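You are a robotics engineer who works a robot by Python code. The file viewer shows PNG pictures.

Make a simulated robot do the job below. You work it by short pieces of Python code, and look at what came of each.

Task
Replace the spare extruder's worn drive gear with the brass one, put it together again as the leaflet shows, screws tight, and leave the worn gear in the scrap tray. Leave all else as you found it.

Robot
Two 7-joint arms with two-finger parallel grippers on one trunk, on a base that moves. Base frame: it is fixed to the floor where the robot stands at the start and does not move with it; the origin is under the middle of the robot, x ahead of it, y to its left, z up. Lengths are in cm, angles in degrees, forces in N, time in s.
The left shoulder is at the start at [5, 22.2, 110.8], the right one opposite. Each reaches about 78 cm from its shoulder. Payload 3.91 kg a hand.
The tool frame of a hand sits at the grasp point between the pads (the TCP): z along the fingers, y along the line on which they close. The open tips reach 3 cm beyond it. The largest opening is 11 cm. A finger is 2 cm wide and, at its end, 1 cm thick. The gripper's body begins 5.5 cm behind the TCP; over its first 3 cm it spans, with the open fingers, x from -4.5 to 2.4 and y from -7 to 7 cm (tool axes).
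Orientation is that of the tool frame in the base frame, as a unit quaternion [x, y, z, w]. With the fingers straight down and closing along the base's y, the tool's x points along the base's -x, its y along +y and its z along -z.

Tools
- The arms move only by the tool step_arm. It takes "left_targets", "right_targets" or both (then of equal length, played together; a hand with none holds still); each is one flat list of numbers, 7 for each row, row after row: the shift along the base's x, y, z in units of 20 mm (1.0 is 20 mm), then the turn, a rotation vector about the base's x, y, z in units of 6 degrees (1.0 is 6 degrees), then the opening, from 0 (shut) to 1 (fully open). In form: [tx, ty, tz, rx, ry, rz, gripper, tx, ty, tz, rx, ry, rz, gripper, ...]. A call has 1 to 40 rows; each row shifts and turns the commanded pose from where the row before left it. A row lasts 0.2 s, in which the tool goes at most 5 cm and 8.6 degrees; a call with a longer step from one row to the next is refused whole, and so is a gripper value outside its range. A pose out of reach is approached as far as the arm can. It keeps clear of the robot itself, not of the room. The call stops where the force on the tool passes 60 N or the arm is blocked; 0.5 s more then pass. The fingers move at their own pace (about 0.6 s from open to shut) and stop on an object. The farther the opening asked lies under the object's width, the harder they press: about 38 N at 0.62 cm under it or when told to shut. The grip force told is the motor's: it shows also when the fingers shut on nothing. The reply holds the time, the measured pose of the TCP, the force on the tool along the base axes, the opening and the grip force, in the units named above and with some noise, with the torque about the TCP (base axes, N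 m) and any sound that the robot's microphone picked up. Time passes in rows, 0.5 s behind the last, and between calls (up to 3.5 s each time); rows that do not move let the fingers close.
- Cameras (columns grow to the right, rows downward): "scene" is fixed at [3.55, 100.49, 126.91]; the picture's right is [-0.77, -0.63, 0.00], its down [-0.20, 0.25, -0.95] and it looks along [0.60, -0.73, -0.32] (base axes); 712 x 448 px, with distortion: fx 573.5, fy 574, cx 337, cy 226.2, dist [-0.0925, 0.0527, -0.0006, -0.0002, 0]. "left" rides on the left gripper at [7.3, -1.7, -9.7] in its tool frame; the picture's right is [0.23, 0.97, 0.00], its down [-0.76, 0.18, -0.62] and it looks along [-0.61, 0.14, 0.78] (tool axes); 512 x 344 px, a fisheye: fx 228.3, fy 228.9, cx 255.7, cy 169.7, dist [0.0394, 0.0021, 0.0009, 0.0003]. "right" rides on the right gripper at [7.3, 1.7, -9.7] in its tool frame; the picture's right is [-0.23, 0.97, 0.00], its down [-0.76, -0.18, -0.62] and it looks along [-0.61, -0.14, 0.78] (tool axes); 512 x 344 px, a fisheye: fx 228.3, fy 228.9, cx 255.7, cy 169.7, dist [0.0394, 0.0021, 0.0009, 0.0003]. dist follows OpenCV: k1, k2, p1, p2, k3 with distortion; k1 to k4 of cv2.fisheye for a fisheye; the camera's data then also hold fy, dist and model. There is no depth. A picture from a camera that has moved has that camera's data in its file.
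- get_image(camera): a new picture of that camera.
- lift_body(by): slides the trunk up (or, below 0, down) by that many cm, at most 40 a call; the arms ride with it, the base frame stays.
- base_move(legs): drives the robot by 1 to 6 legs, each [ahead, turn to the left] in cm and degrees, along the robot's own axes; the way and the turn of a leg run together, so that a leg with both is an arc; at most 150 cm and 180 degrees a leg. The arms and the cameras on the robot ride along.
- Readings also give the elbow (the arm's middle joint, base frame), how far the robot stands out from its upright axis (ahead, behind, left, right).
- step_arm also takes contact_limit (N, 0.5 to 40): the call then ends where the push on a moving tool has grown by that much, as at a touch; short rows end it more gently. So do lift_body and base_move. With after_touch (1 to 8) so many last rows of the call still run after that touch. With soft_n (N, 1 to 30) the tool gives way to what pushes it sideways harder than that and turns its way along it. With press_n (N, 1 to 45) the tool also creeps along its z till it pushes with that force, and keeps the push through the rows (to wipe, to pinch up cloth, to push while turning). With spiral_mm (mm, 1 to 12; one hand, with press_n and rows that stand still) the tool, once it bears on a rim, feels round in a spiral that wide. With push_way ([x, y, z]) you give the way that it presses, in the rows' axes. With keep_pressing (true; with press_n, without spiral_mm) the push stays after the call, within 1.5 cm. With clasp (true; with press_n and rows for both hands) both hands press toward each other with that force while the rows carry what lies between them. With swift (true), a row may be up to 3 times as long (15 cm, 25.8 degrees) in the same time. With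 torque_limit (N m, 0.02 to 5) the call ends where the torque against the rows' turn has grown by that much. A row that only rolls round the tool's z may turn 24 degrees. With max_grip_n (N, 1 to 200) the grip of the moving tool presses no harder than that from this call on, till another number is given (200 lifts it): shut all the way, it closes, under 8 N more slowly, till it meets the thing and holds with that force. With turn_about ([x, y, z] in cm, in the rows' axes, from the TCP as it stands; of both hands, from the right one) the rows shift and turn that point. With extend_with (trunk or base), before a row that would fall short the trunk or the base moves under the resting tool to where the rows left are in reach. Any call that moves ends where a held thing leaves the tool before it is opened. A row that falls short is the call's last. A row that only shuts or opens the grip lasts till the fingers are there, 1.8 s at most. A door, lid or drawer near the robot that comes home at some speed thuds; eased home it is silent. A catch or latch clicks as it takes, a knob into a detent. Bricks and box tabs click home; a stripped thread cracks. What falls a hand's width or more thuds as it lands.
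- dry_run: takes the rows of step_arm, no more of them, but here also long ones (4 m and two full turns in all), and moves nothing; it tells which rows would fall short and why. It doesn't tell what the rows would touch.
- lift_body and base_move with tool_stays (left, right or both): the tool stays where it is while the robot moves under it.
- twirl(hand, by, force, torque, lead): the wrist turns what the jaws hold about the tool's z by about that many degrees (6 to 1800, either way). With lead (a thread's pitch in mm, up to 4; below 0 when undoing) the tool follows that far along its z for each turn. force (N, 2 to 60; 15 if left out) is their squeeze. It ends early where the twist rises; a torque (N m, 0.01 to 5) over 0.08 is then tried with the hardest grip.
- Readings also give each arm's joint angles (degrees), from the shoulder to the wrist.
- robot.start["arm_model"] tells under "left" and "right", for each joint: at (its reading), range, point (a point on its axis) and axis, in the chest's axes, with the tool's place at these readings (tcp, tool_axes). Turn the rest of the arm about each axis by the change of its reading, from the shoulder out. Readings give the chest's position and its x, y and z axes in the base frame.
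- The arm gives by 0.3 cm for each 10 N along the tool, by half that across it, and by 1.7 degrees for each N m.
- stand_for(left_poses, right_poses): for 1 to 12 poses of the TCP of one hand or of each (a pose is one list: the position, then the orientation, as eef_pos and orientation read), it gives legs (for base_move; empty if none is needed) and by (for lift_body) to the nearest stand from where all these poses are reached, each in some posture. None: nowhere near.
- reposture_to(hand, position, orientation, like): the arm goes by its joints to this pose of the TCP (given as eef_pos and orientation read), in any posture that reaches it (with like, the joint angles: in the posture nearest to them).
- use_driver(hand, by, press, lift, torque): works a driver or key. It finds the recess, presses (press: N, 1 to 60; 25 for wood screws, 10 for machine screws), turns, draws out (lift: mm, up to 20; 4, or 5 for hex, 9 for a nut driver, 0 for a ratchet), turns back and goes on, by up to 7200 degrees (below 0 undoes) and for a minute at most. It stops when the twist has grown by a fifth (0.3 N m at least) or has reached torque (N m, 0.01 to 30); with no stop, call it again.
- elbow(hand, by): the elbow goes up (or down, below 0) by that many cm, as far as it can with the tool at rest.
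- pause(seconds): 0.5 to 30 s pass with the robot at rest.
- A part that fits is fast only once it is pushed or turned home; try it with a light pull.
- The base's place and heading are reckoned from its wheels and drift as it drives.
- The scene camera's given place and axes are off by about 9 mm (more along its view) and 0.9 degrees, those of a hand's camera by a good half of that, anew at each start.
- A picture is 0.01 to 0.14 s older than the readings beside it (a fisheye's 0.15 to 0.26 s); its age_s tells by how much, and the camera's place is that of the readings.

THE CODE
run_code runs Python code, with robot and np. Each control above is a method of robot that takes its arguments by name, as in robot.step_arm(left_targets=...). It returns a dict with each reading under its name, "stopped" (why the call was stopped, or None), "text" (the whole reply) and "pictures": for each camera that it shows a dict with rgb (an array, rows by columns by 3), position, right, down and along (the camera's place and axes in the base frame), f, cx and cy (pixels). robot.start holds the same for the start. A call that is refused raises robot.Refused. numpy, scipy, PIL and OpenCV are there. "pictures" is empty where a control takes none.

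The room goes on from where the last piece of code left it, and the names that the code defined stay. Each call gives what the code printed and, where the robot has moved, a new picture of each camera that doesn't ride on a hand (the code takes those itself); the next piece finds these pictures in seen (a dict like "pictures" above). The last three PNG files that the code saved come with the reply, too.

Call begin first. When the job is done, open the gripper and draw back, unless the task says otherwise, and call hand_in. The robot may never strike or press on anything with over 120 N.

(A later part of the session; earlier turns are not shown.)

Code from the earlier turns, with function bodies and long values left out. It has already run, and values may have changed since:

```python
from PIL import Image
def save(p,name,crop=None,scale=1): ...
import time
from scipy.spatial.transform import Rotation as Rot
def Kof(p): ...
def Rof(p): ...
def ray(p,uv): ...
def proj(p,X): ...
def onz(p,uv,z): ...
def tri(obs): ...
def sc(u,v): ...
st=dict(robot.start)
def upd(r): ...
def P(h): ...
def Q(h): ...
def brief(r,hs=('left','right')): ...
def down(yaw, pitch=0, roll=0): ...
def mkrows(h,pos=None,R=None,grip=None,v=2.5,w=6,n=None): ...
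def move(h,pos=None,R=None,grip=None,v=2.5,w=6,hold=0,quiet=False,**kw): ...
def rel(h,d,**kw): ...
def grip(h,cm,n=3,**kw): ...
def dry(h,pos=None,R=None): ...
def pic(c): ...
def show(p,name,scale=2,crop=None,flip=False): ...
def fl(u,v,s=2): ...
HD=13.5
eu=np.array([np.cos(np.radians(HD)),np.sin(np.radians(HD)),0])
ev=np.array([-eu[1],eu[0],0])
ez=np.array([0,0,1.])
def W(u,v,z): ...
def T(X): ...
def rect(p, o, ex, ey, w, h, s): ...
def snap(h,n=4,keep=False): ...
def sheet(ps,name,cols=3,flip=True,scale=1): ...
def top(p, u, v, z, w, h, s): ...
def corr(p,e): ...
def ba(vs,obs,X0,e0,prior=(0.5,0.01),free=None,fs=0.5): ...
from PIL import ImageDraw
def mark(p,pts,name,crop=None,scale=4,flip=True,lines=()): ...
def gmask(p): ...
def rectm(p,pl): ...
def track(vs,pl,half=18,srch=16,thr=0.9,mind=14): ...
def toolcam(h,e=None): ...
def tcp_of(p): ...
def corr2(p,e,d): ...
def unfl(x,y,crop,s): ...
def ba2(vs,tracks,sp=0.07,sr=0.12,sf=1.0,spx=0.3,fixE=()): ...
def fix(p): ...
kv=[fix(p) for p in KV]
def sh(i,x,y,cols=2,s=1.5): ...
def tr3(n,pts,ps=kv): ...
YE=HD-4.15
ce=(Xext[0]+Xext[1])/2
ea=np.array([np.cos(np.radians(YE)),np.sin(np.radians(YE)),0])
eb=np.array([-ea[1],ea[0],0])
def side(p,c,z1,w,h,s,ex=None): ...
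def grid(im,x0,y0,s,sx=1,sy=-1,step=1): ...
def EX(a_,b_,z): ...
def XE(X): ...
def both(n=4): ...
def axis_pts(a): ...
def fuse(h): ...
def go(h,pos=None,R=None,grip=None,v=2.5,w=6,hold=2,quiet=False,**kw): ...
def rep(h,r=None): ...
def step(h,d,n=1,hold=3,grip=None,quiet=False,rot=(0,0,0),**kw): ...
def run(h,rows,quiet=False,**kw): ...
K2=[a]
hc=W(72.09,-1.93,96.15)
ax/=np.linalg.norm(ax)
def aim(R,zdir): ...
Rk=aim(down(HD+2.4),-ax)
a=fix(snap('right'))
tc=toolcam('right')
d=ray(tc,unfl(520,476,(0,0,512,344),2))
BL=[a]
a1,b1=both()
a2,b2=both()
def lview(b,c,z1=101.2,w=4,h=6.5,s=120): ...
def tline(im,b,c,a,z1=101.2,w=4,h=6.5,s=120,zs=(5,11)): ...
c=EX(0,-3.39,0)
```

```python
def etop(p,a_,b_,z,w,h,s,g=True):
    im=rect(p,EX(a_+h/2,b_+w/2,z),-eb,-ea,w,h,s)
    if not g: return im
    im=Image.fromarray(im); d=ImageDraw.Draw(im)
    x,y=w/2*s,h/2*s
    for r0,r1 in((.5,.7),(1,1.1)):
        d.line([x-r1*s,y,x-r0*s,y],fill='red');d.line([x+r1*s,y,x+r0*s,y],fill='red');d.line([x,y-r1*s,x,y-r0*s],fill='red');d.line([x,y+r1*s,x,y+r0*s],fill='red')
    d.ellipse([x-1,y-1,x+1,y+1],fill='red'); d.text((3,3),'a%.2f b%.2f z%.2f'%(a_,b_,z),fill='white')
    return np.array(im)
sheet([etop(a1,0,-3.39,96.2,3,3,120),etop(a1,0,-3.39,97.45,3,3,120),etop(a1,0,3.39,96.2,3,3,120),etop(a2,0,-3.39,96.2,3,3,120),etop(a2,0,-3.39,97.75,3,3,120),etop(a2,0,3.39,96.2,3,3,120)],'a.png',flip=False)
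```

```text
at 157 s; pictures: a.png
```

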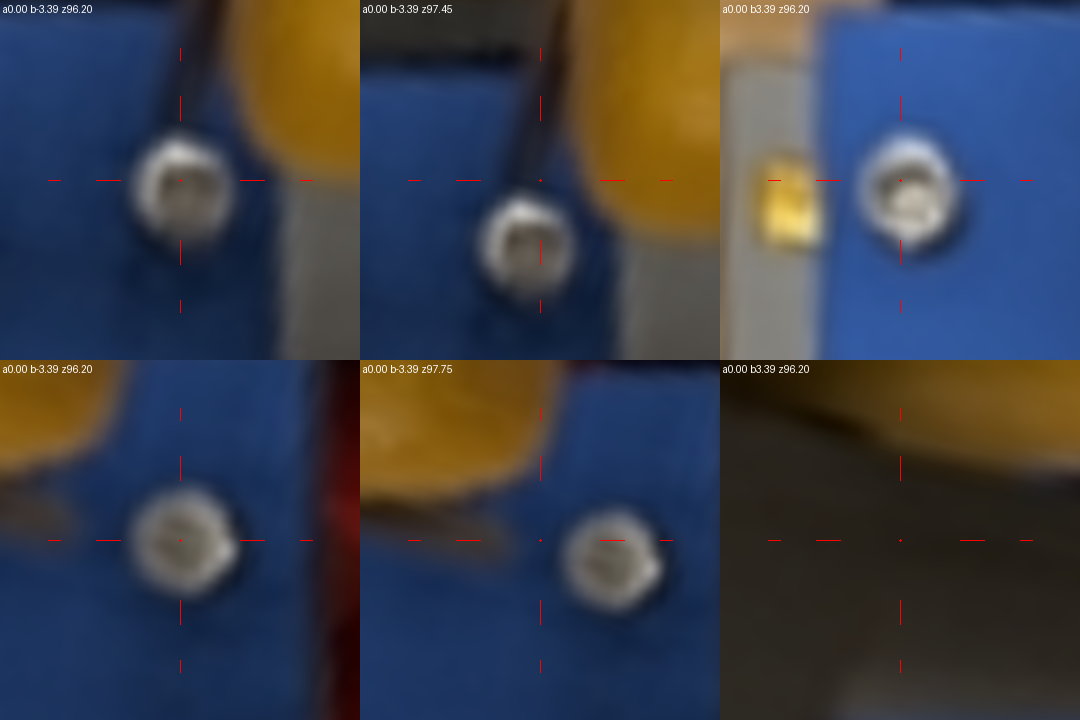

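```python
TIP=np.array([-0.24,0.07,10.22])
def gotip(h,tip,X,R,**kw): return go(h,np.array(X)-R.apply(tip),R,**kw)
def keyR(yaw): return down(YE+yaw)*Rot.from_euler('y',0.5,degrees=True)
print(keyR(90).apply(TIP)@eb)
gotip('right',TIP,EX(0,-3.39,96.8),keyR(90),v=0.5)
def chk(bb,ztip,aa=0,zt=96.2):
    a,b=both(); c=EX(aa,bb,0)
    A=etop(a,aa,bb,zt,3,3,120);B=etop(a,aa,bb,ztip,3,3,120)
    C=grid(side(b,c,zt+3.5,4,6,120),bb+2,zt+3.5,120,sx=-1); C[::6,240]=(255,0,0)
    Image.fromarray(np.hstack([np.vstack([A,B]),C])).save('a.png'); return a,b
a,b=chk(-3.39,96.8)
```

```text
0.15080566874201953
right XE [  0.15  -3.5  106.88] T [ 58.78  29.42 106.88] tilt [-0.08 -0.81] yaw-YE 90.16 F [0.5, 0.2, 0.2] M [0.01, -0.05, 0.02] w 1.50 g 38.3 mF [0.2, 0.15, -0.68]
at 158 s; pictures: scene, a.png
```

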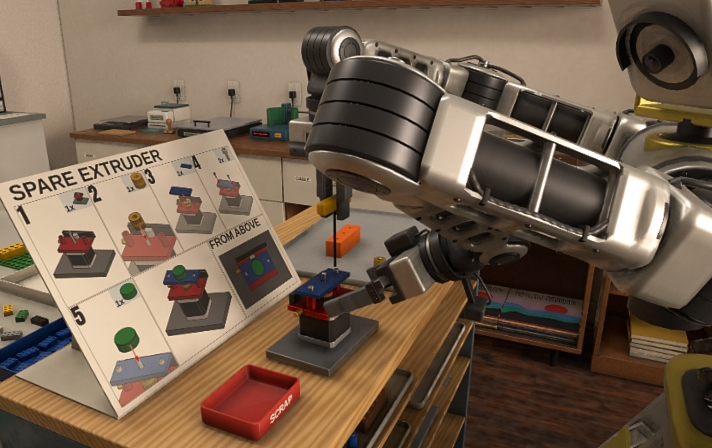

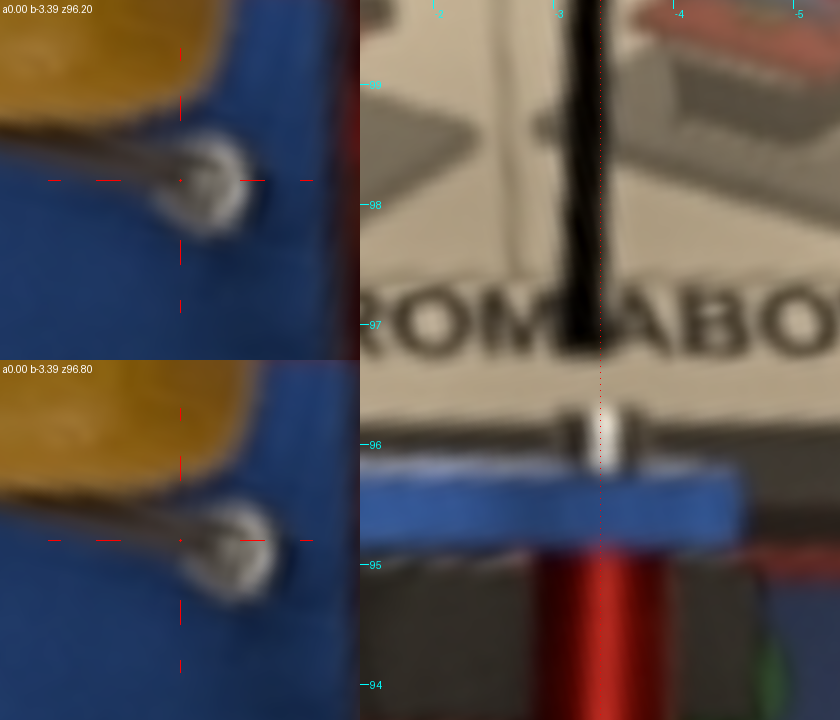

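```python
step('right',-eb*0.1-ea*0.03)
r=upd(robot.use_driver(hand='right',by=-180,press=10,lift=5)); rep('right',r)
a,b=both(); 
Image.fromarray(grid(side(b,ce,101,16,16,50),-8,101,50)).save('b.png'); show(a,'a.png',flip=True)
```

```text
right XE [  0.08  -3.52 106.96] T [ 58.7   29.4  106.96] tilt [-0.03 -0.8 ] yaw-YE 90.14 F [0.4, -0.4, -0.2] M [-0.04, 0.04, 0.03] w 1.50 g 38.2 mF [0.0, -0.01, 0.0]
right XE [ -0.08  -3.44 106.45] T [ 58.55  29.49 106.45] tilt [ 0.12 -1.64] yaw-YE 88.65 F [-0.3, 1.0, -0.5] M [0.06, 0.06, -0.03] w 1.50 g 38.3
   >> turned: -179.0
at 206 s; pictures: scene, b.png, a.png
```

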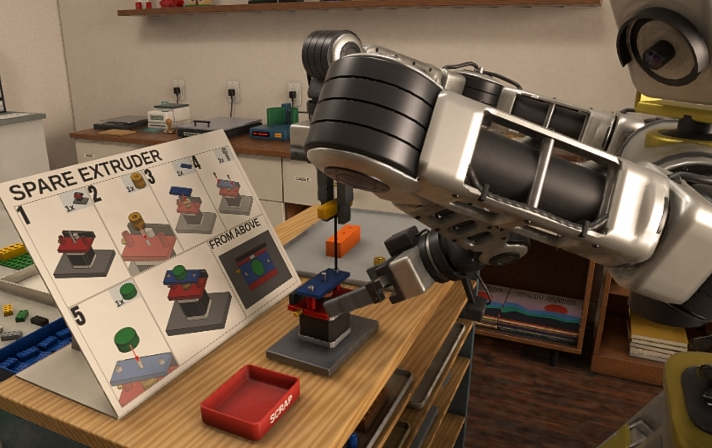

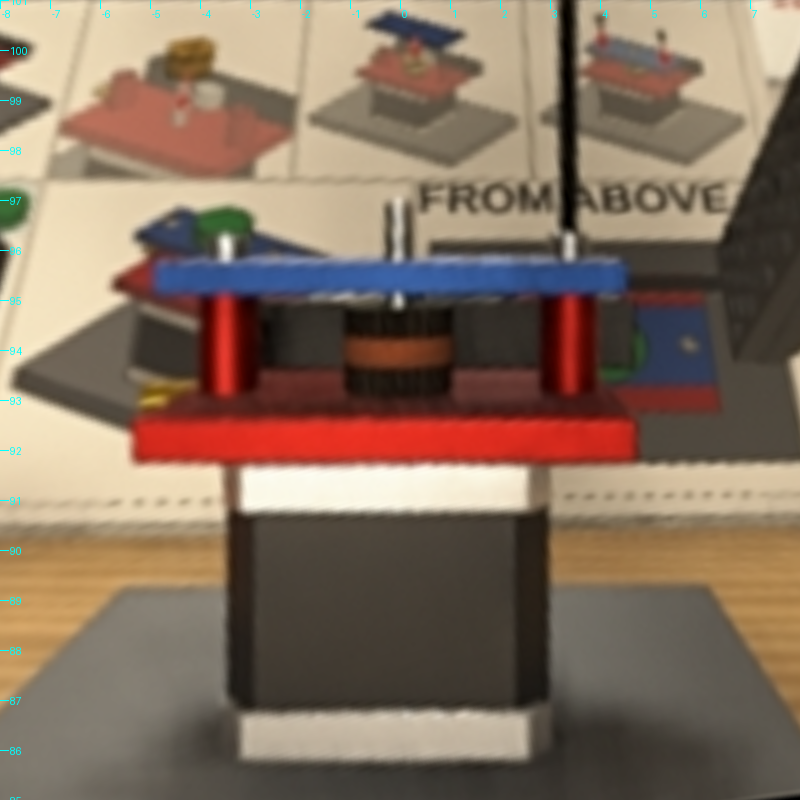

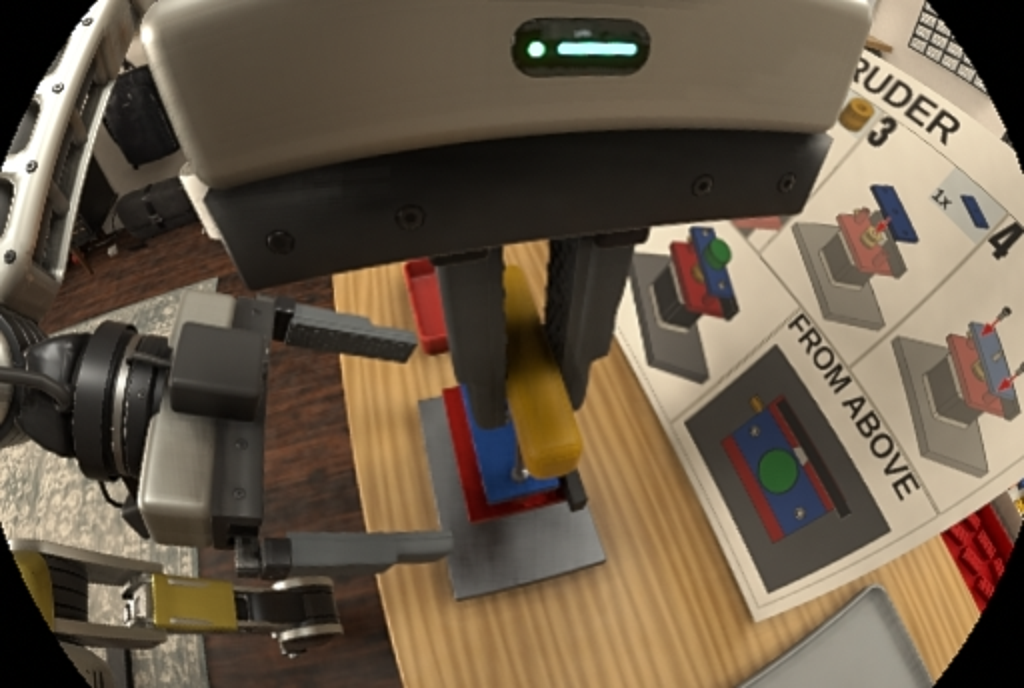

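```python
step('right',[0,0,0.5],quiet=True)
gotip('right',TIP,EX(0,-3.42,96.8),keyR(90),v=0.5)
a,b=chk(-3.39,96.8)
```

```text
right XE [  0.11  -3.54 107.  ] T [ 58.73  29.37 107.  ] tilt [ 0.08 -0.64] yaw-YE 90.18 F [0.1, 0.3, -0.3] M [-0.02, -0.02, 0.02] w 1.50 g 38.2 mF [0.11, 0.13, -0.37]
at 208 s; pictures: scene, a.png
```

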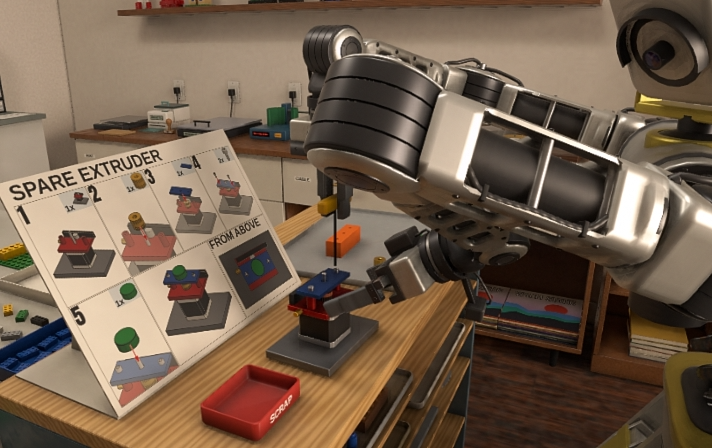

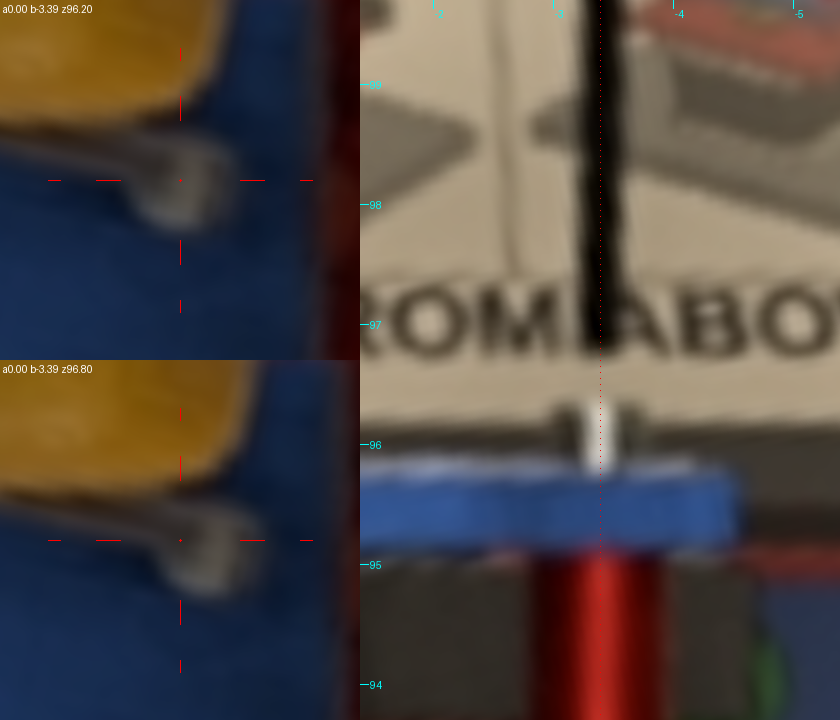

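```python
t0=time.time()
r=upd(robot.use_driver(hand='right',by=-1440,press=10,lift=5)); rep('right',r); print(time.time()-t0,r['time_s'])
a,b=chk(-3.39,96.8)
```

```text
right XE [ -0.04  -3.36 107.01] T [ 58.59  29.57 107.01] tilt [1.3  0.22] yaw-YE -149.37 F [-0.5, -0.1, -0.5] M [-0.01, 0.0, -0.02] w 1.50 g 38.1
   >> turned: -512.0
68.07175898551941 260.3
at 260 s; pictures: scene, a.png
```

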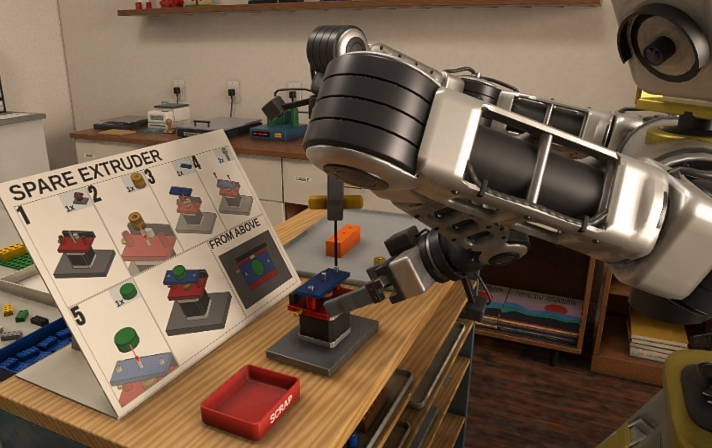

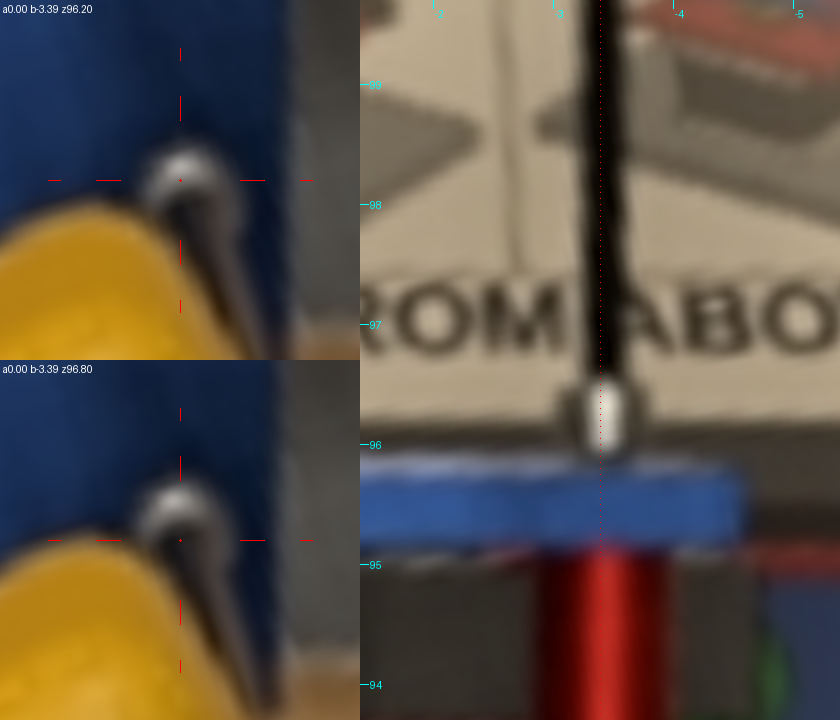

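```python
step('right',[0,0,2.0],n=3,contact_limit=5)
print(st['right_joint angles'])
gotip('right',TIP,EX(0,3.39,98.6),keyR(90),v=1,w=8)
gotip('right',TIP,EX(0,3.39,97.0),keyR(90),v=0.5)
a,b=chk(3.39,97.0)
Image.fromarray(grid(side(b,ce,99,10,6,120),-5,99,120)).save('b.png')
```

```text
right XE [ -0.12  -3.31 109.  ] T [ 58.52  29.63 109.  ] tilt [1.32 0.21] yaw-YE -149.34 F [0.3, 1.0, 0.3] M [0.02, -0.01, 0.01] w 1.50 g 38.3 mF [-0.47, 0.21, -0.5]
[104.5, -2.8, -77.2, 62.2, 96.4, -106.6, -138.4]
right XE [  0.24   3.13 108.89] T [ 59.34  36.02 108.89] tilt [ 0.26 -0.67] yaw-YE 89.91 F [-1.0, 0.2, 0.3] M [0.05, 0.03, 0.0] w 1.50 g 37.6 mF [0.84, 0.25, -0.48]
right XE [  0.08   3.38 107.14] T [ 59.2   36.28 107.14] tilt [-0.35 -0.57] yaw-YE 90.05 F [0.1, 0.5, -0.6] M [-0.03, -0.01, 0.02] w 1.50 g 38.1 mF [0.25, 0.05, -0.48]
at 267 s; pictures: scene, a.png, b.png
```

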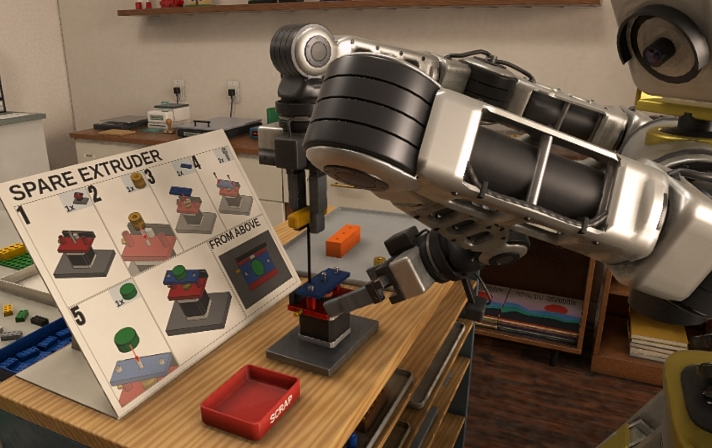

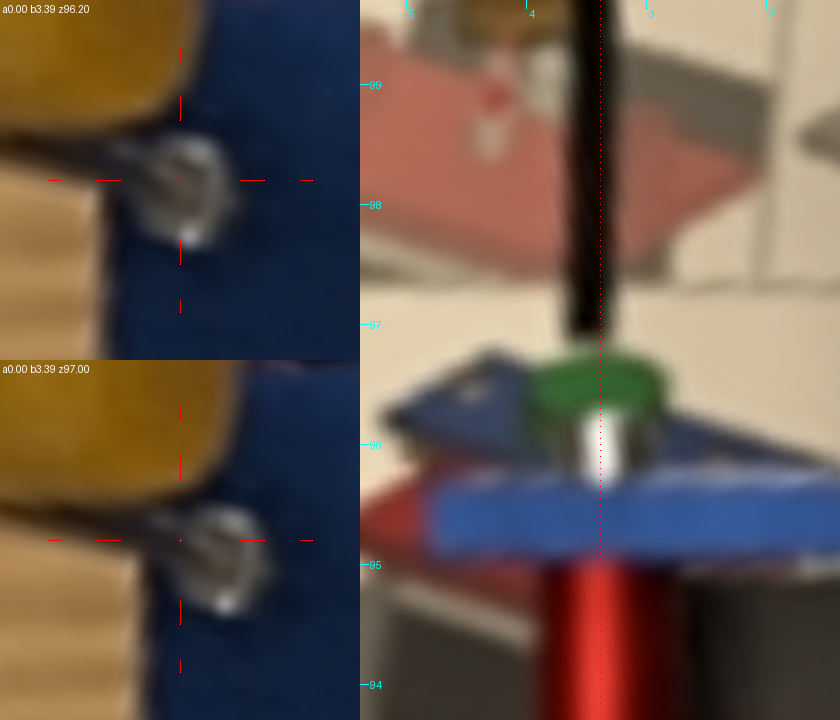

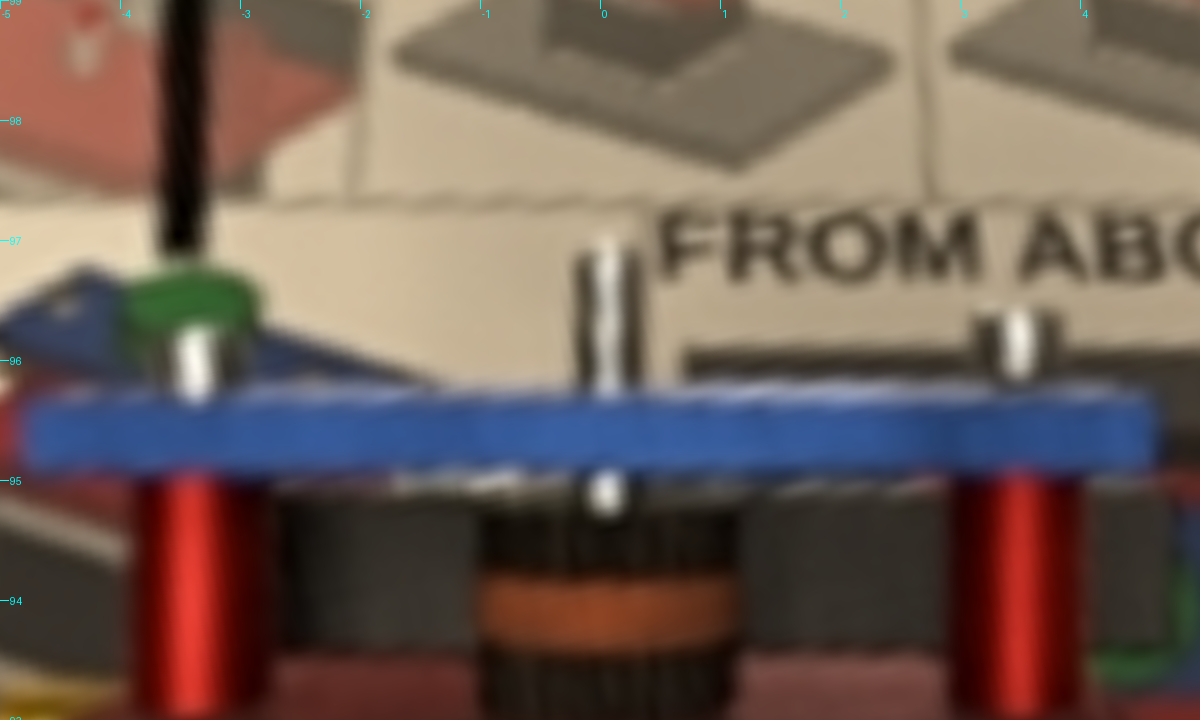

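```python
step('right',-eb*0.07-ea*0.04-ez*0.1)
r=upd(robot.use_driver(hand='right',by=-720,press=10,lift=5)); rep('right',r); print(r['time_s'])
step('right',[0,0,1.5],n=3,contact_limit=5)
a,b=both()
Image.fromarray(grid(side(b,ce,99,10,6,120),-5,99,120)).save('b.png')
```

```text
right XE [  0.02   3.24 107.1 ] T [ 59.13  36.15 107.1 ] tilt [-0.39 -0.56] yaw-YE 90.04 F [0.1, 0.0, -0.4] M [0.01, 0.0, 0.02] w 1.50 g 37.7 mF [-0.02, -0.23, -0.17]
right XE [ -0.02   3.3  106.86] T [ 59.1   36.21 106.86] tilt [1.3  0.71] yaw-YE -154.98 F [-0.4, 0.4, -0.2] M [-0.01, 0.0, -0.03] w 1.50 g 37.8
   >> turned: -622.0
327.0
right XE [ -0.03   3.38 108.6 ] T [ 59.09  36.29 108.6 ] tilt [1.3  0.77] yaw-YE -154.90 F [-1.2, 0.9, -0.4] M [-0.04, -0.06, -0.02] w 1.50 g 37.6 mF [0.03, -0.21, -0.51]
at 328 s; pictures: scene, b.png
```

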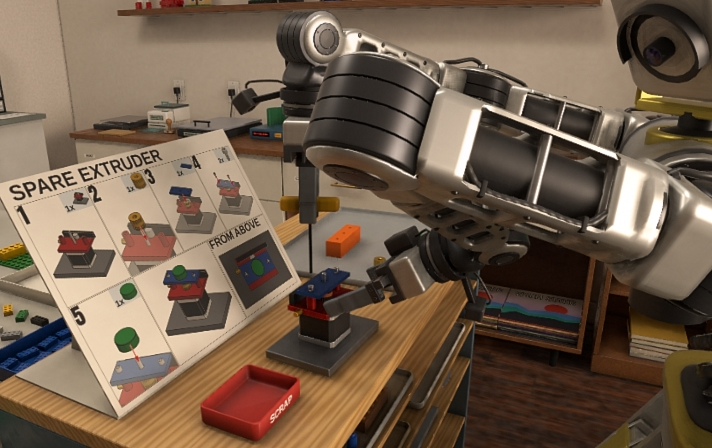

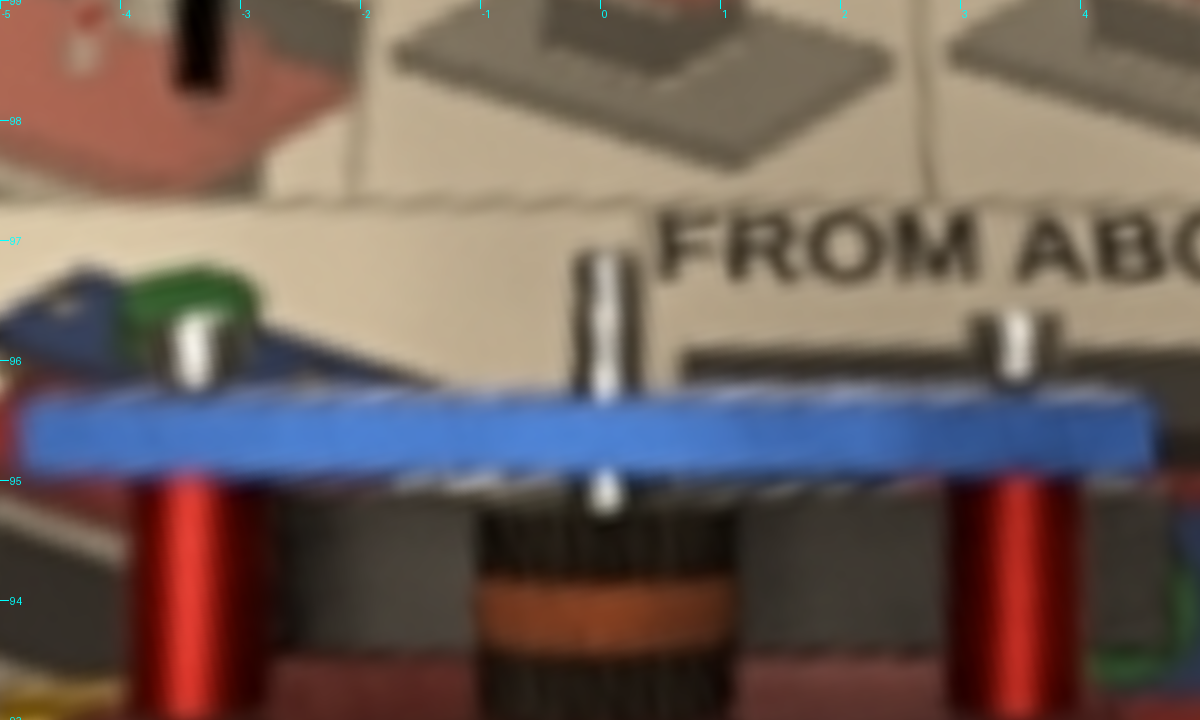

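```python
step('right',[0,0,1.5],quiet=True)
gotip('right',TIP,W(60,25,100),keyR(100),w=8,quiet=True)
gotip('right',TIP,W(71.7,-2.2,99),keyR(6.5),v=3,w=8,quiet=True)
gotip('right',TIP,W(71.7,-2.2,91.5),keyR(6.5),v=2)
a=fix(snap('right')); BL.append(a)
def ttop(p,u,v,z,w,h,s):
    im=Image.fromarray(top(p,u,v,z,w,h,s)); d=ImageDraw.Draw(im); x,y=w/2*s,h/2*s
    for r0,r1 in((.5,.7),(1,1.1)):
        d.line([x-r1*s,y,x-r0*s,y],fill='cyan');d.line([x+r1*s,y,x+r0*s,y],fill='cyan');d.line([x,y-r1*s,x,y-r0*s],fill='cyan');d.line([x,y+r1*s,x,y+r0*s],fill='cyan')
    d.ellipse([x-1,y-1,x+1,y+1],fill='cyan'); d.text((3,3),'u%.2f v%.2f z%.2f'%(u,v,z),fill='white')
    return np.array(im)
def blob(p,X,r=0.45,s=40,dark=True):
    # centre of a dark hole near X in the horizontal plane of X
    im=rect(p,np.array(X)+eu*r*1.5+ev*r*1.5,-ev,-eu,3*r,3*r,s).astype(float)[...,0]
    n=im.shape[0]; yy,xx=np.mgrid[:n,:n]+.5; cx=cy=n/2
    for it in range(5):
        rr=np.hypot(xx-cx,yy-cy)/s; bg=np.median(im[(rr>r*.9)&(rr<r*1.2)]); lo=np.percentile(im[rr<r],5)
        w=np.clip((bg-im)/(bg-lo)-.3,0,.4)*(rr<r); cx,cy=(w*xx).sum()/w.sum(),(w*yy).sum()/w.sum()
    return np.array(X)+eu*(r*1.5-cy/s)+ev*(r*1.5-cx/s),2*np.sqrt(w.sum()/.4/np.pi)/s
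for p in kv+K2+BL:
    print([np.round(np.r_[T(blob(p,X)[0])[:2],blob(p,X)[1]],2).tolist() for X in (W(71.53,1.31,89.62),W(71.68,-2.19,89.62),W(71.86,-5.62,89.62))])
sheet([ttop(a,71.7,-2.2,89.62,10,4,100),ttop(a,71.7,-2.2,91.5,10,4,100)],'a.png',cols=1,flip=False)
```

```text
right XE [ 15.03 -34.13 101.81] T [ 71.4   -2.22 101.81] tilt [-0.73  0.1 ] yaw-YE 6.27 F [0.5, -0.2, -0.4] M [-0.02, -0.03, 0.01] w 1.50 g 38.0 mF [0.35, -0.19, -0.66]
[[71.53, 1.34, 0.55], [71.82, -2.14, 0.65], [71.8, -5.63, 0.45]]
[[71.57, 1.32, 0.56], [71.83, -2.05, 0.64], [71.87, -5.6, 0.57]]
[[71.5, 1.31, 0.56], [71.78, -2.28, 0.68], [71.82, -5.11, 0.61]]
[[71.67, 1.3, 0.56], [71.54, -1.96, 0.57], [71.99, -5.64, 0.54]]
[[71.28, 1.81, 0.56], [71.7, -2.04, 0.66], [71.79, -5.57, 0.57]]
[[71.53, 1.4, 0.56], [71.7, -2.07, 0.58], [71.84, -5.53, 0.56]]
[[71.71, 1.35, 0.57], [71.91, -2.16, 0.6], [71.99, -5.61, 0.54]]
at 337 s; pictures: scene, a.png
```

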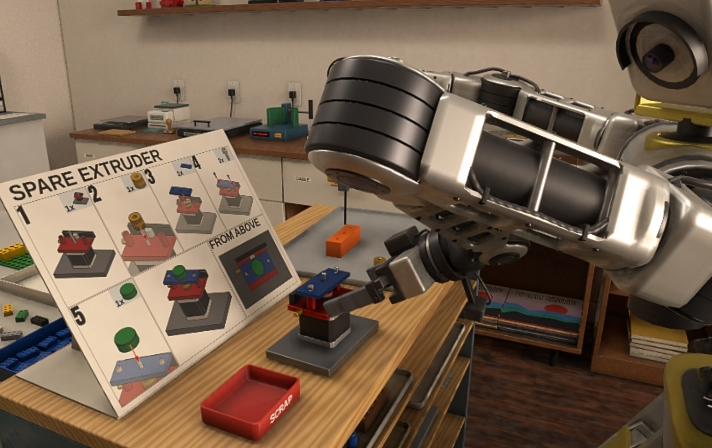

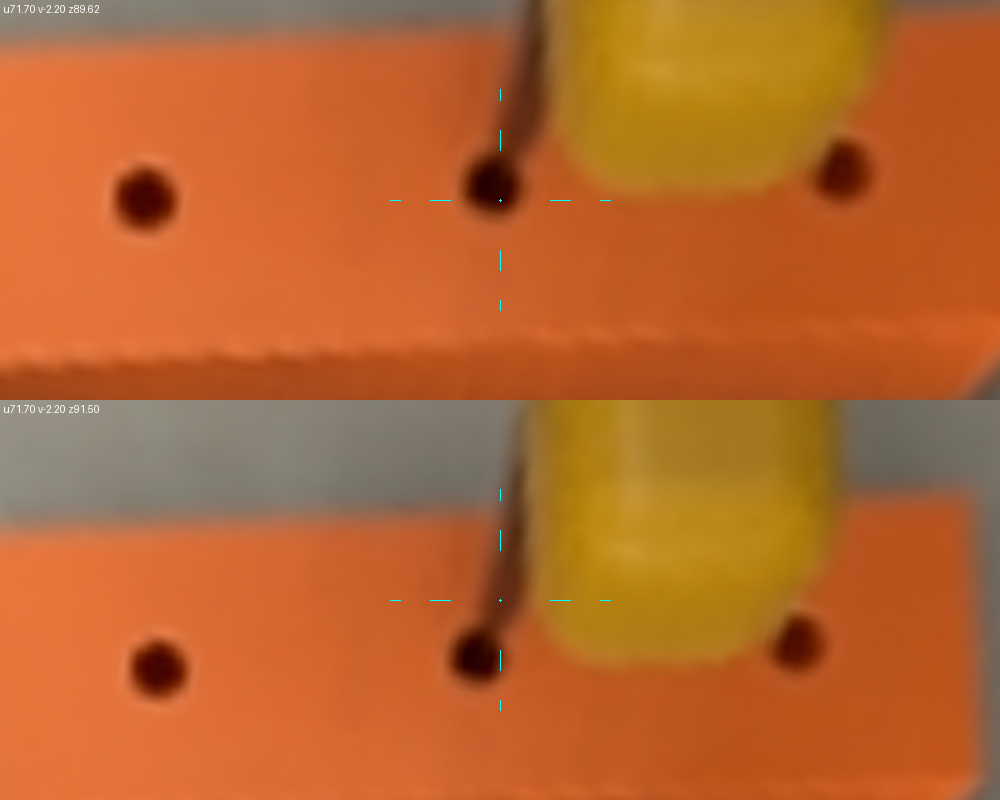

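```python
HA,HK,HB=W(71.57,1.33,89.62),W(71.72,-2.14,89.62),W(71.87,-5.6,89.62)
def blockoff(p): 
    return blob(p,HA)[0]-HA
def tipw(p,tip): return p['tcp']+p['Rt']@tip
d=HK+blockoff(a)-tipw(a,TIP); print(T(d)); d[2]=-1.2
step('right',d,n=3)
a=fix(snap('right')); d=HK+blockoff(a)-tipw(a,TIP); print(T(d)); d[2]=0
if np.linalg.norm(d)>0.04: step('right',d)
step('right',[0,0,-1.5],n=10,contact_limit=2.5)
```

```text
[ 0.35 -0.01 -1.96]
right XE [ 15.36 -34.21 100.64] T [ 71.72  -2.31 100.64] tilt [-0.73  0.07] yaw-YE 6.23 F [0.2, 0.2, 0.1] M [-0.05, -0.03, 0.0] w 1.50 g 38.0 mF [0.24, -0.06, -0.32]
[-0.1   0.09 -0.8 ]
right XE [ 15.36 -34.1  100.53] T [ 71.73  -2.2  100.53] tilt [-0.7   0.07] yaw-YE 6.39 F [0.2, 0.2, -0.1] M [-0.01, 0.03, -0.01] w 1.50 g 37.8 mF [-0.15, 0.11, -0.2]
   [stopped] stopped in row 7 (right hand): the force on the tool changed by as much as was asked; the commanded pose now l
right XE [ 15.34 -34.24  99.87] T [71.7  -2.34 99.87] tilt [-0.7   0.03] yaw-YE 6.32 F [0.3, -0.3, 0.5] M [-0.02, 0.0, -0.02] w 1.50 g 37.6
   >> stopped in row 7 (right hand): the force on the tool changed by as much as was asked; the commanded pose now lies on the row's line, as far along as the tool got
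at 341 s; pictures: scene
```

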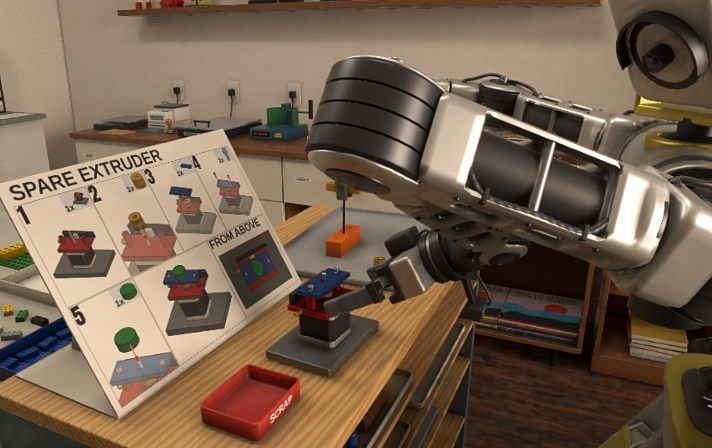

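```python
a=fix(snap('right',8)); print(T(blockoff(a)),T(tipw(a,TIP)),T(HK+blockoff(a)))
h=T(HK+blockoff(a))
Image.fromarray(ttop(a,h[0],h[1],89.62,8,4,130)).save('a.png')
```

```text
[ 0.04 -0.06  0.  ] [71.82 -2.25 89.65] [71.76 -2.2  89.62]
at 341 s; pictures: a.png
```

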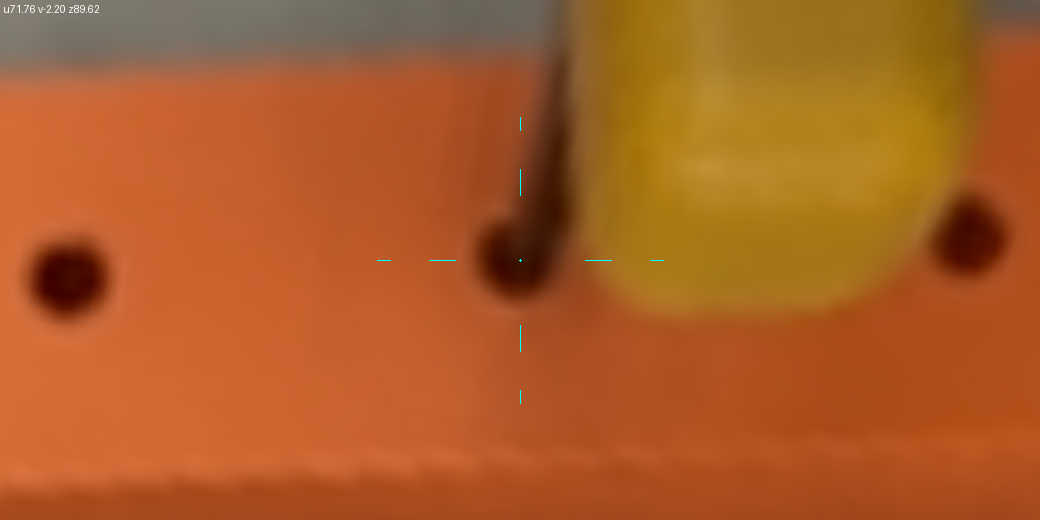

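```python
step('right',W(-0.06,0.15,0.1))
r=step('right',[0,0,-1.5],n=10,contact_limit=2.5)
if not r['stopped']: r=step('right',[0,0,-2.0],n=12,contact_limit=2.5)
```

```text
right XE [ 15.18 -33.98 100.05] T [ 71.56  -2.08 100.05] tilt [-0.72  0.03] yaw-YE 6.32 F [0.3, -0.2, -0.9] M [-0.02, -0.02, 0.03] w 1.50 g 37.8 mF [-0.01, 0.09, -0.41]
right XE [ 15.12 -33.99  98.37] T [71.5  -2.08 98.37] tilt [-0.7   0.05] yaw-YE 6.32 F [-0.9, -0.1, -0.4] M [-0.05, -0.01, 0.0] w 1.50 g 38.0 mF [0.09, 0.31, -0.39]
   [stopped] stopped in row 11 (right hand): the force on the tool changed by as much as was asked; the commanded pose now 
right XE [ 15.26 -34.1   96.88] T [71.64 -2.2  96.88] tilt [-0.7   0.06] yaw-YE 6.31 F [0.8, 0.6, -0.1] M [-0.03, -0.02, -0.01] w 1.50 g 37.6
   >> stopped in row 11 (right hand): the force on the tool changed by as much as was asked; the commanded pose now lies on the row's line, as far along as the tool got
at 348 s; pictures: scene
```

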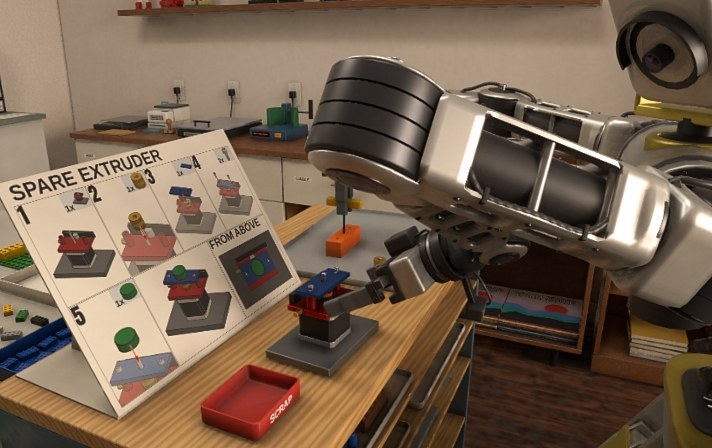

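```python
step('right',[0,0,0],grip=2.0/11,hold=3,quiet=True)
step('right',[0,0,0],grip=3.4/11,hold=2,quiet=True)
step('right',[0,0,7],n=5)
a=fix(snap('right')); K3=[a]
go('right',W(62,18,105),down(YE+45),grip=2.2/11,v=3,w=8,quiet=True)
go('right',EX(0,-3.39,101),down(YE+90),w=8)
def head(p,X,r=0.75,s=40):
    im=rect(p,np.array(X)+ea*r+eb*r,-eb,-ea,2*r,2*r,s).astype(float)
    bl=(im[...,2]-im[...,0])/(im[...,2]+im[...,0]+10)
    n=im.shape[0]; yy,xx=np.mgrid[:n,:n]+.5; cx=cy=n/2
    bg=np.percentile(bl,80)
    w=np.clip((1-bl/bg-.35)/.3,0,1)
    for it in range(4):
        m=w*(np.hypot(xx-cx,yy-cy)/s<0.62); cx,cy=(m*xx).sum()/m.sum(),(m*yy).sum()/m.sum()
    return np.array(X)+ea*(r-cy/s)+eb*(r-cx/s),2*np.sqrt(m.sum()/np.pi)/s
a,b=chk(-3.39,96.1,zt=96.35)
for bb in(-3.39,3.39): X,dd=head(a,EX(0,bb,96.1)); print(XE(X),dd)
show(K3[0],'b.png',flip=True)
```

```text
right XE [ 15.21 -34.07 104.  ] T [ 71.58  -2.17 104.  ] tilt [-0.7  0.1] yaw-YE 6.32 F [-0.5, 0.5, 0.4] M [-0.03, 0.01, 0.02] w 3.44 g 0.0 mF [-0.16, -0.41, 0.07]
right XE [  0.08  -3.27 100.96] T [ 58.72  29.65 100.96] tilt [-0.    0.21] yaw-YE 90.16 F [1.1, 0.1, 0.0] M [-0.01, -0.01, 0.02] w 2.19 g 0.1 mF [-0.12, 0.17, -0.12]
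[ 0.06 -3.26 96.1 ] 1.0016100578614353
[-0.17  3.5  96.1 ] 1.215900731441367
at 355 s; pictures: scene, a.png, b.png
```

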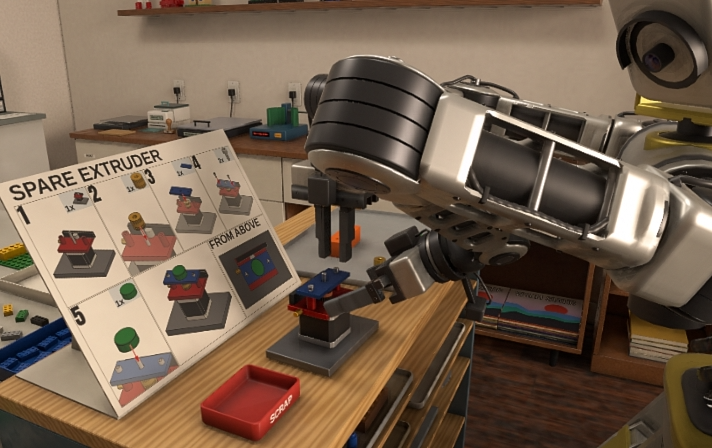

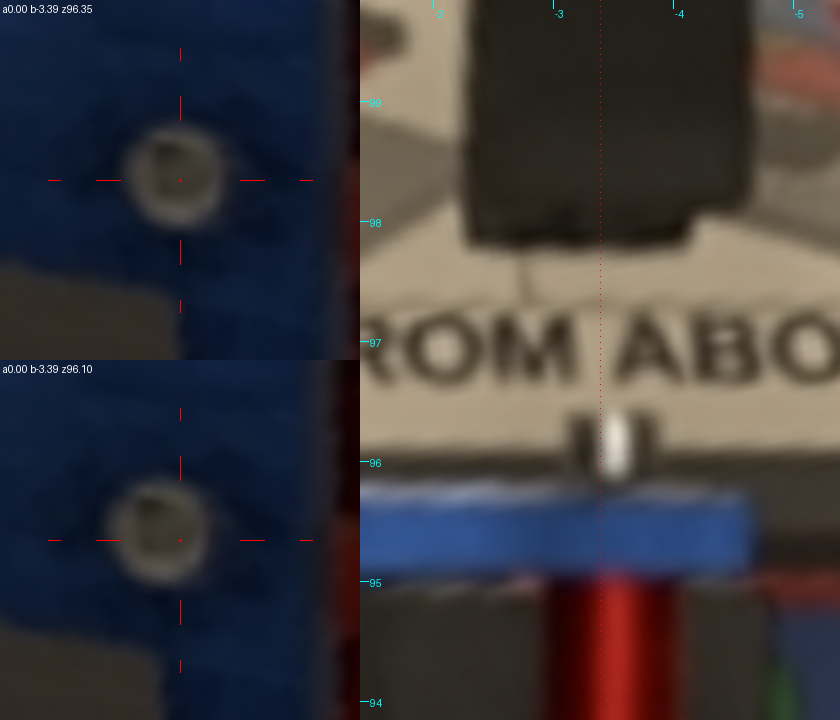

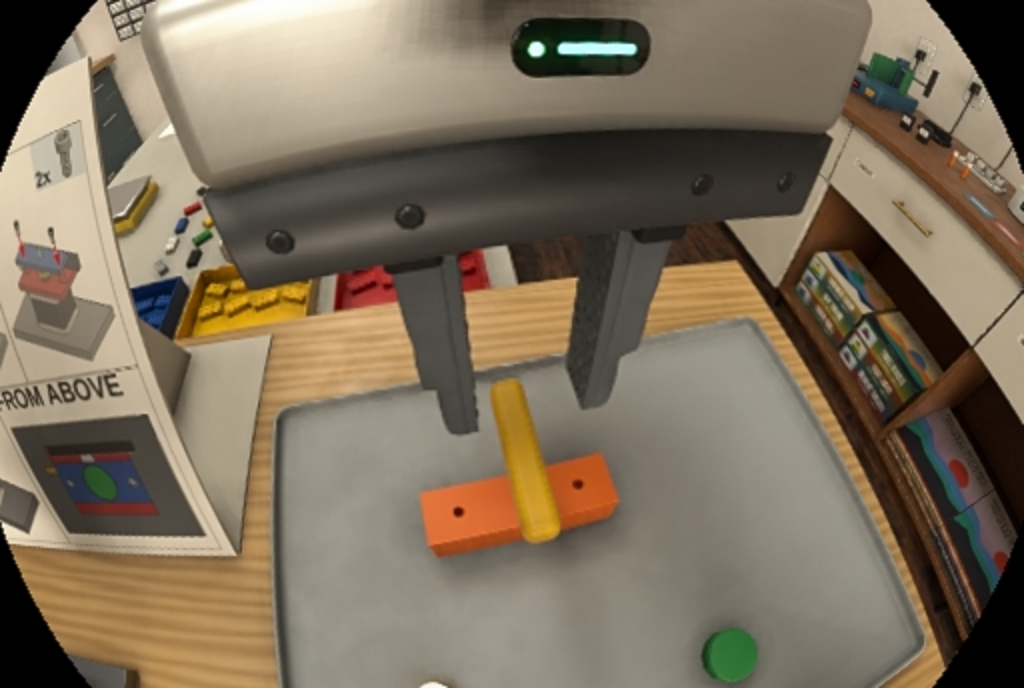

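```python
step('right',-eb*0.12-ea*0.03-ez*2.08,n=5,grip=1.6/11,contact_limit=4)
def feel(h='right',w=1.6):
    r=step(h,[0,0,0],grip=0,hold=6,quiet=True); r=upd(robot.pause(seconds=1.0)); F=np.array(r[h+'_mean force'])
    print('   F a,b,z',np.round([F@ea,F@eb,F[2]],2),'w',st[h+'_width'],'M',st[h+'_moment'])
    return F
F=feel(); a,b=chk(-3.39,96.1,zt=96.35)
step('right',[0,0,0],grip=1.6/11,hold=3,quiet=True)
step('right',[0,0,0],rot=(0,0,-90),n=8)
a2,b2=both()
Image.fromarray(lview(b2,EX(0,-3.39,0),z1=99.7,w=6,h=6)).save('b.png')
F=feel()
```

```text
right XE [ 0.03 -3.26 98.85] T [58.67 29.66 98.85] tilt [-0.02  0.15] yaw-YE 90.18 F [-0.3, 0.6, -0.1] M [0.01, 0.01, -0.02] w 1.63 g 0.0 mF [0.1, -0.04, 0.13]
   F a,b,z [-2.62 -0.25  0.25] w 0.71 M [0.0, 0.03, -0.01]
right XE [ 0.11 -3.36 98.85] T [58.75 29.56 98.85] tilt [ 0.2  -0.02] yaw-YE -0.18 F [0.4, -0.9, -0.8] M [0.0, -0.01, -0.02] w 1.63 g 0.1 mF [0.5, -0.14, -0.46]
   F a,b,z [-0.43 -2.66  0.2 ] w 0.68 M [-0.07, 0.01, 0.01]
at 366 s; pictures: scene, a.png, b.png
```

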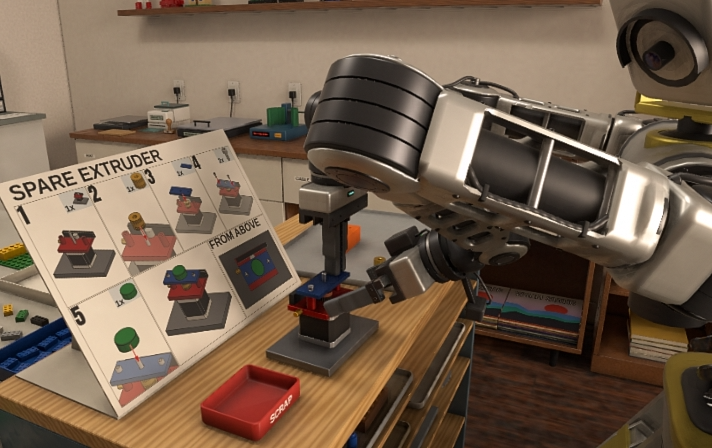

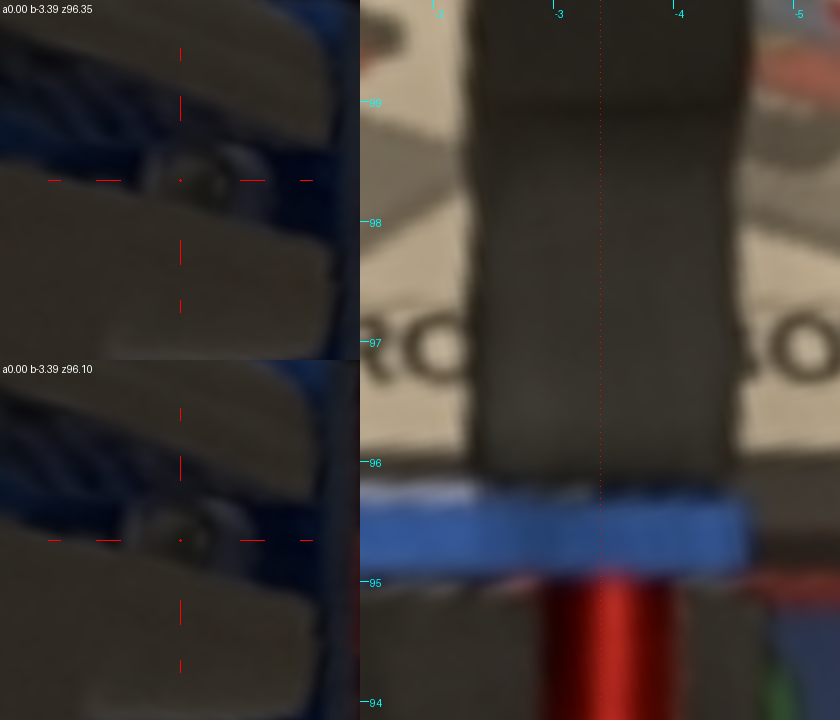

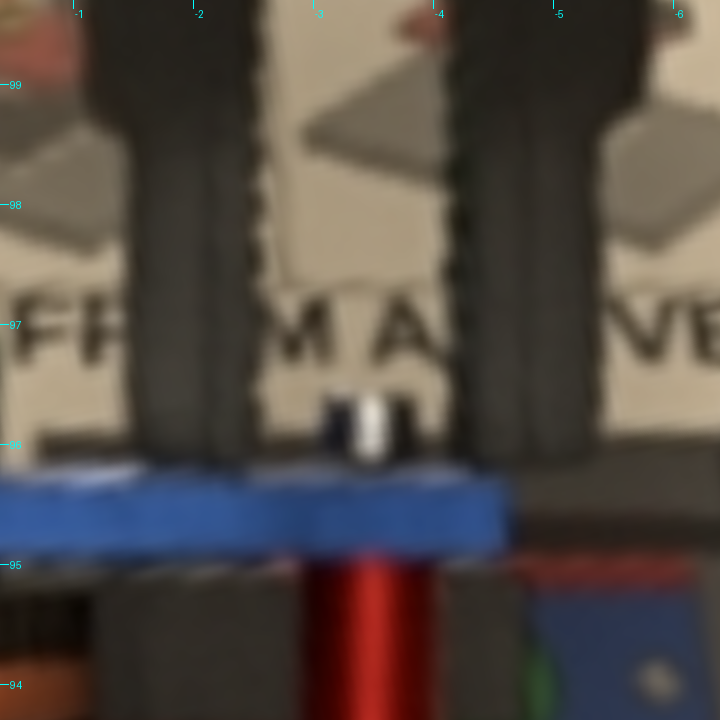

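```python
step('right',[0,0,0],grip=1.6/11,hold=3,quiet=True)
step('right',-eb*0.1-ea*0.07)
F=feel()
step('right',[0,0,0],grip=1.6/11,hold=3,quiet=True)
step('right',[0,0,0],rot=(0,0,90),n=8)
F=feel()
```

```text
right XE [-0.01 -3.47 98.92] T [58.62 29.46 98.92] tilt [-0.07  0.36] yaw-YE -0.09 F [0.0, 0.2, -1.2] M [-0.04, 0.01, -0.01] w 1.57 g 0.1 mF [-0.18, -0.33, -0.24]
   F a,b,z [-0.13 -0.18  0.09] w 0.7 M [0.01, 0.04, -0.02]
right XE [ 0.09 -3.48 98.79] T [58.72 29.44 98.79] tilt [-0.51  0.28] yaw-YE 89.67 F [-0.7, -0.2, 0.3] M [0.03, 0.02, 0.01] w 1.59 g 0.1 mF [-0.22, -0.04, 0.23]
   F a,b,z [-2.67 -0.42  0.34] w 0.72 M [-0.01, 0.0, -0.05]
at 377 s; pictures: scene
```

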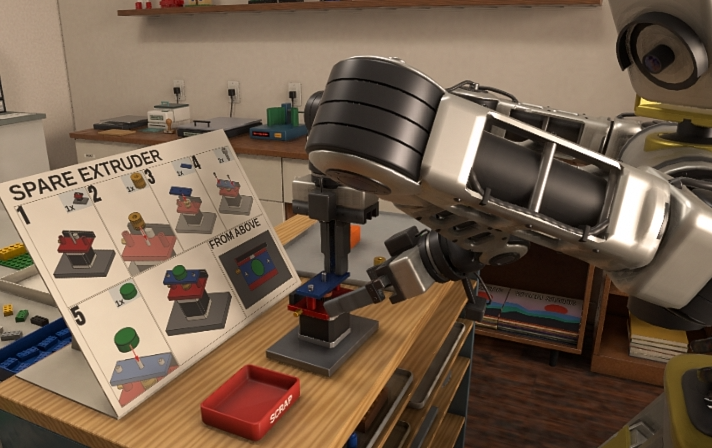

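```python
step('right',[0,0,0],grip=1.6/11,hold=3,quiet=True)
step('right',-ea*0.08)
F=feel()
```

```text
right XE [-0.07 -3.49 98.84] T [58.56 29.44 98.84] tilt [-0.19  0.43] yaw-YE 89.71 F [-0.6, 0.7, -0.4] M [-0.01, 0.01, -0.02] w 1.60 g 0.1 mF [0.07, -0.03, 0.39]
   F a,b,z [-0.1  -0.02 -0.15] w 0.69 M [0.0, -0.02, -0.01]
at 382 s; pictures: scene
```

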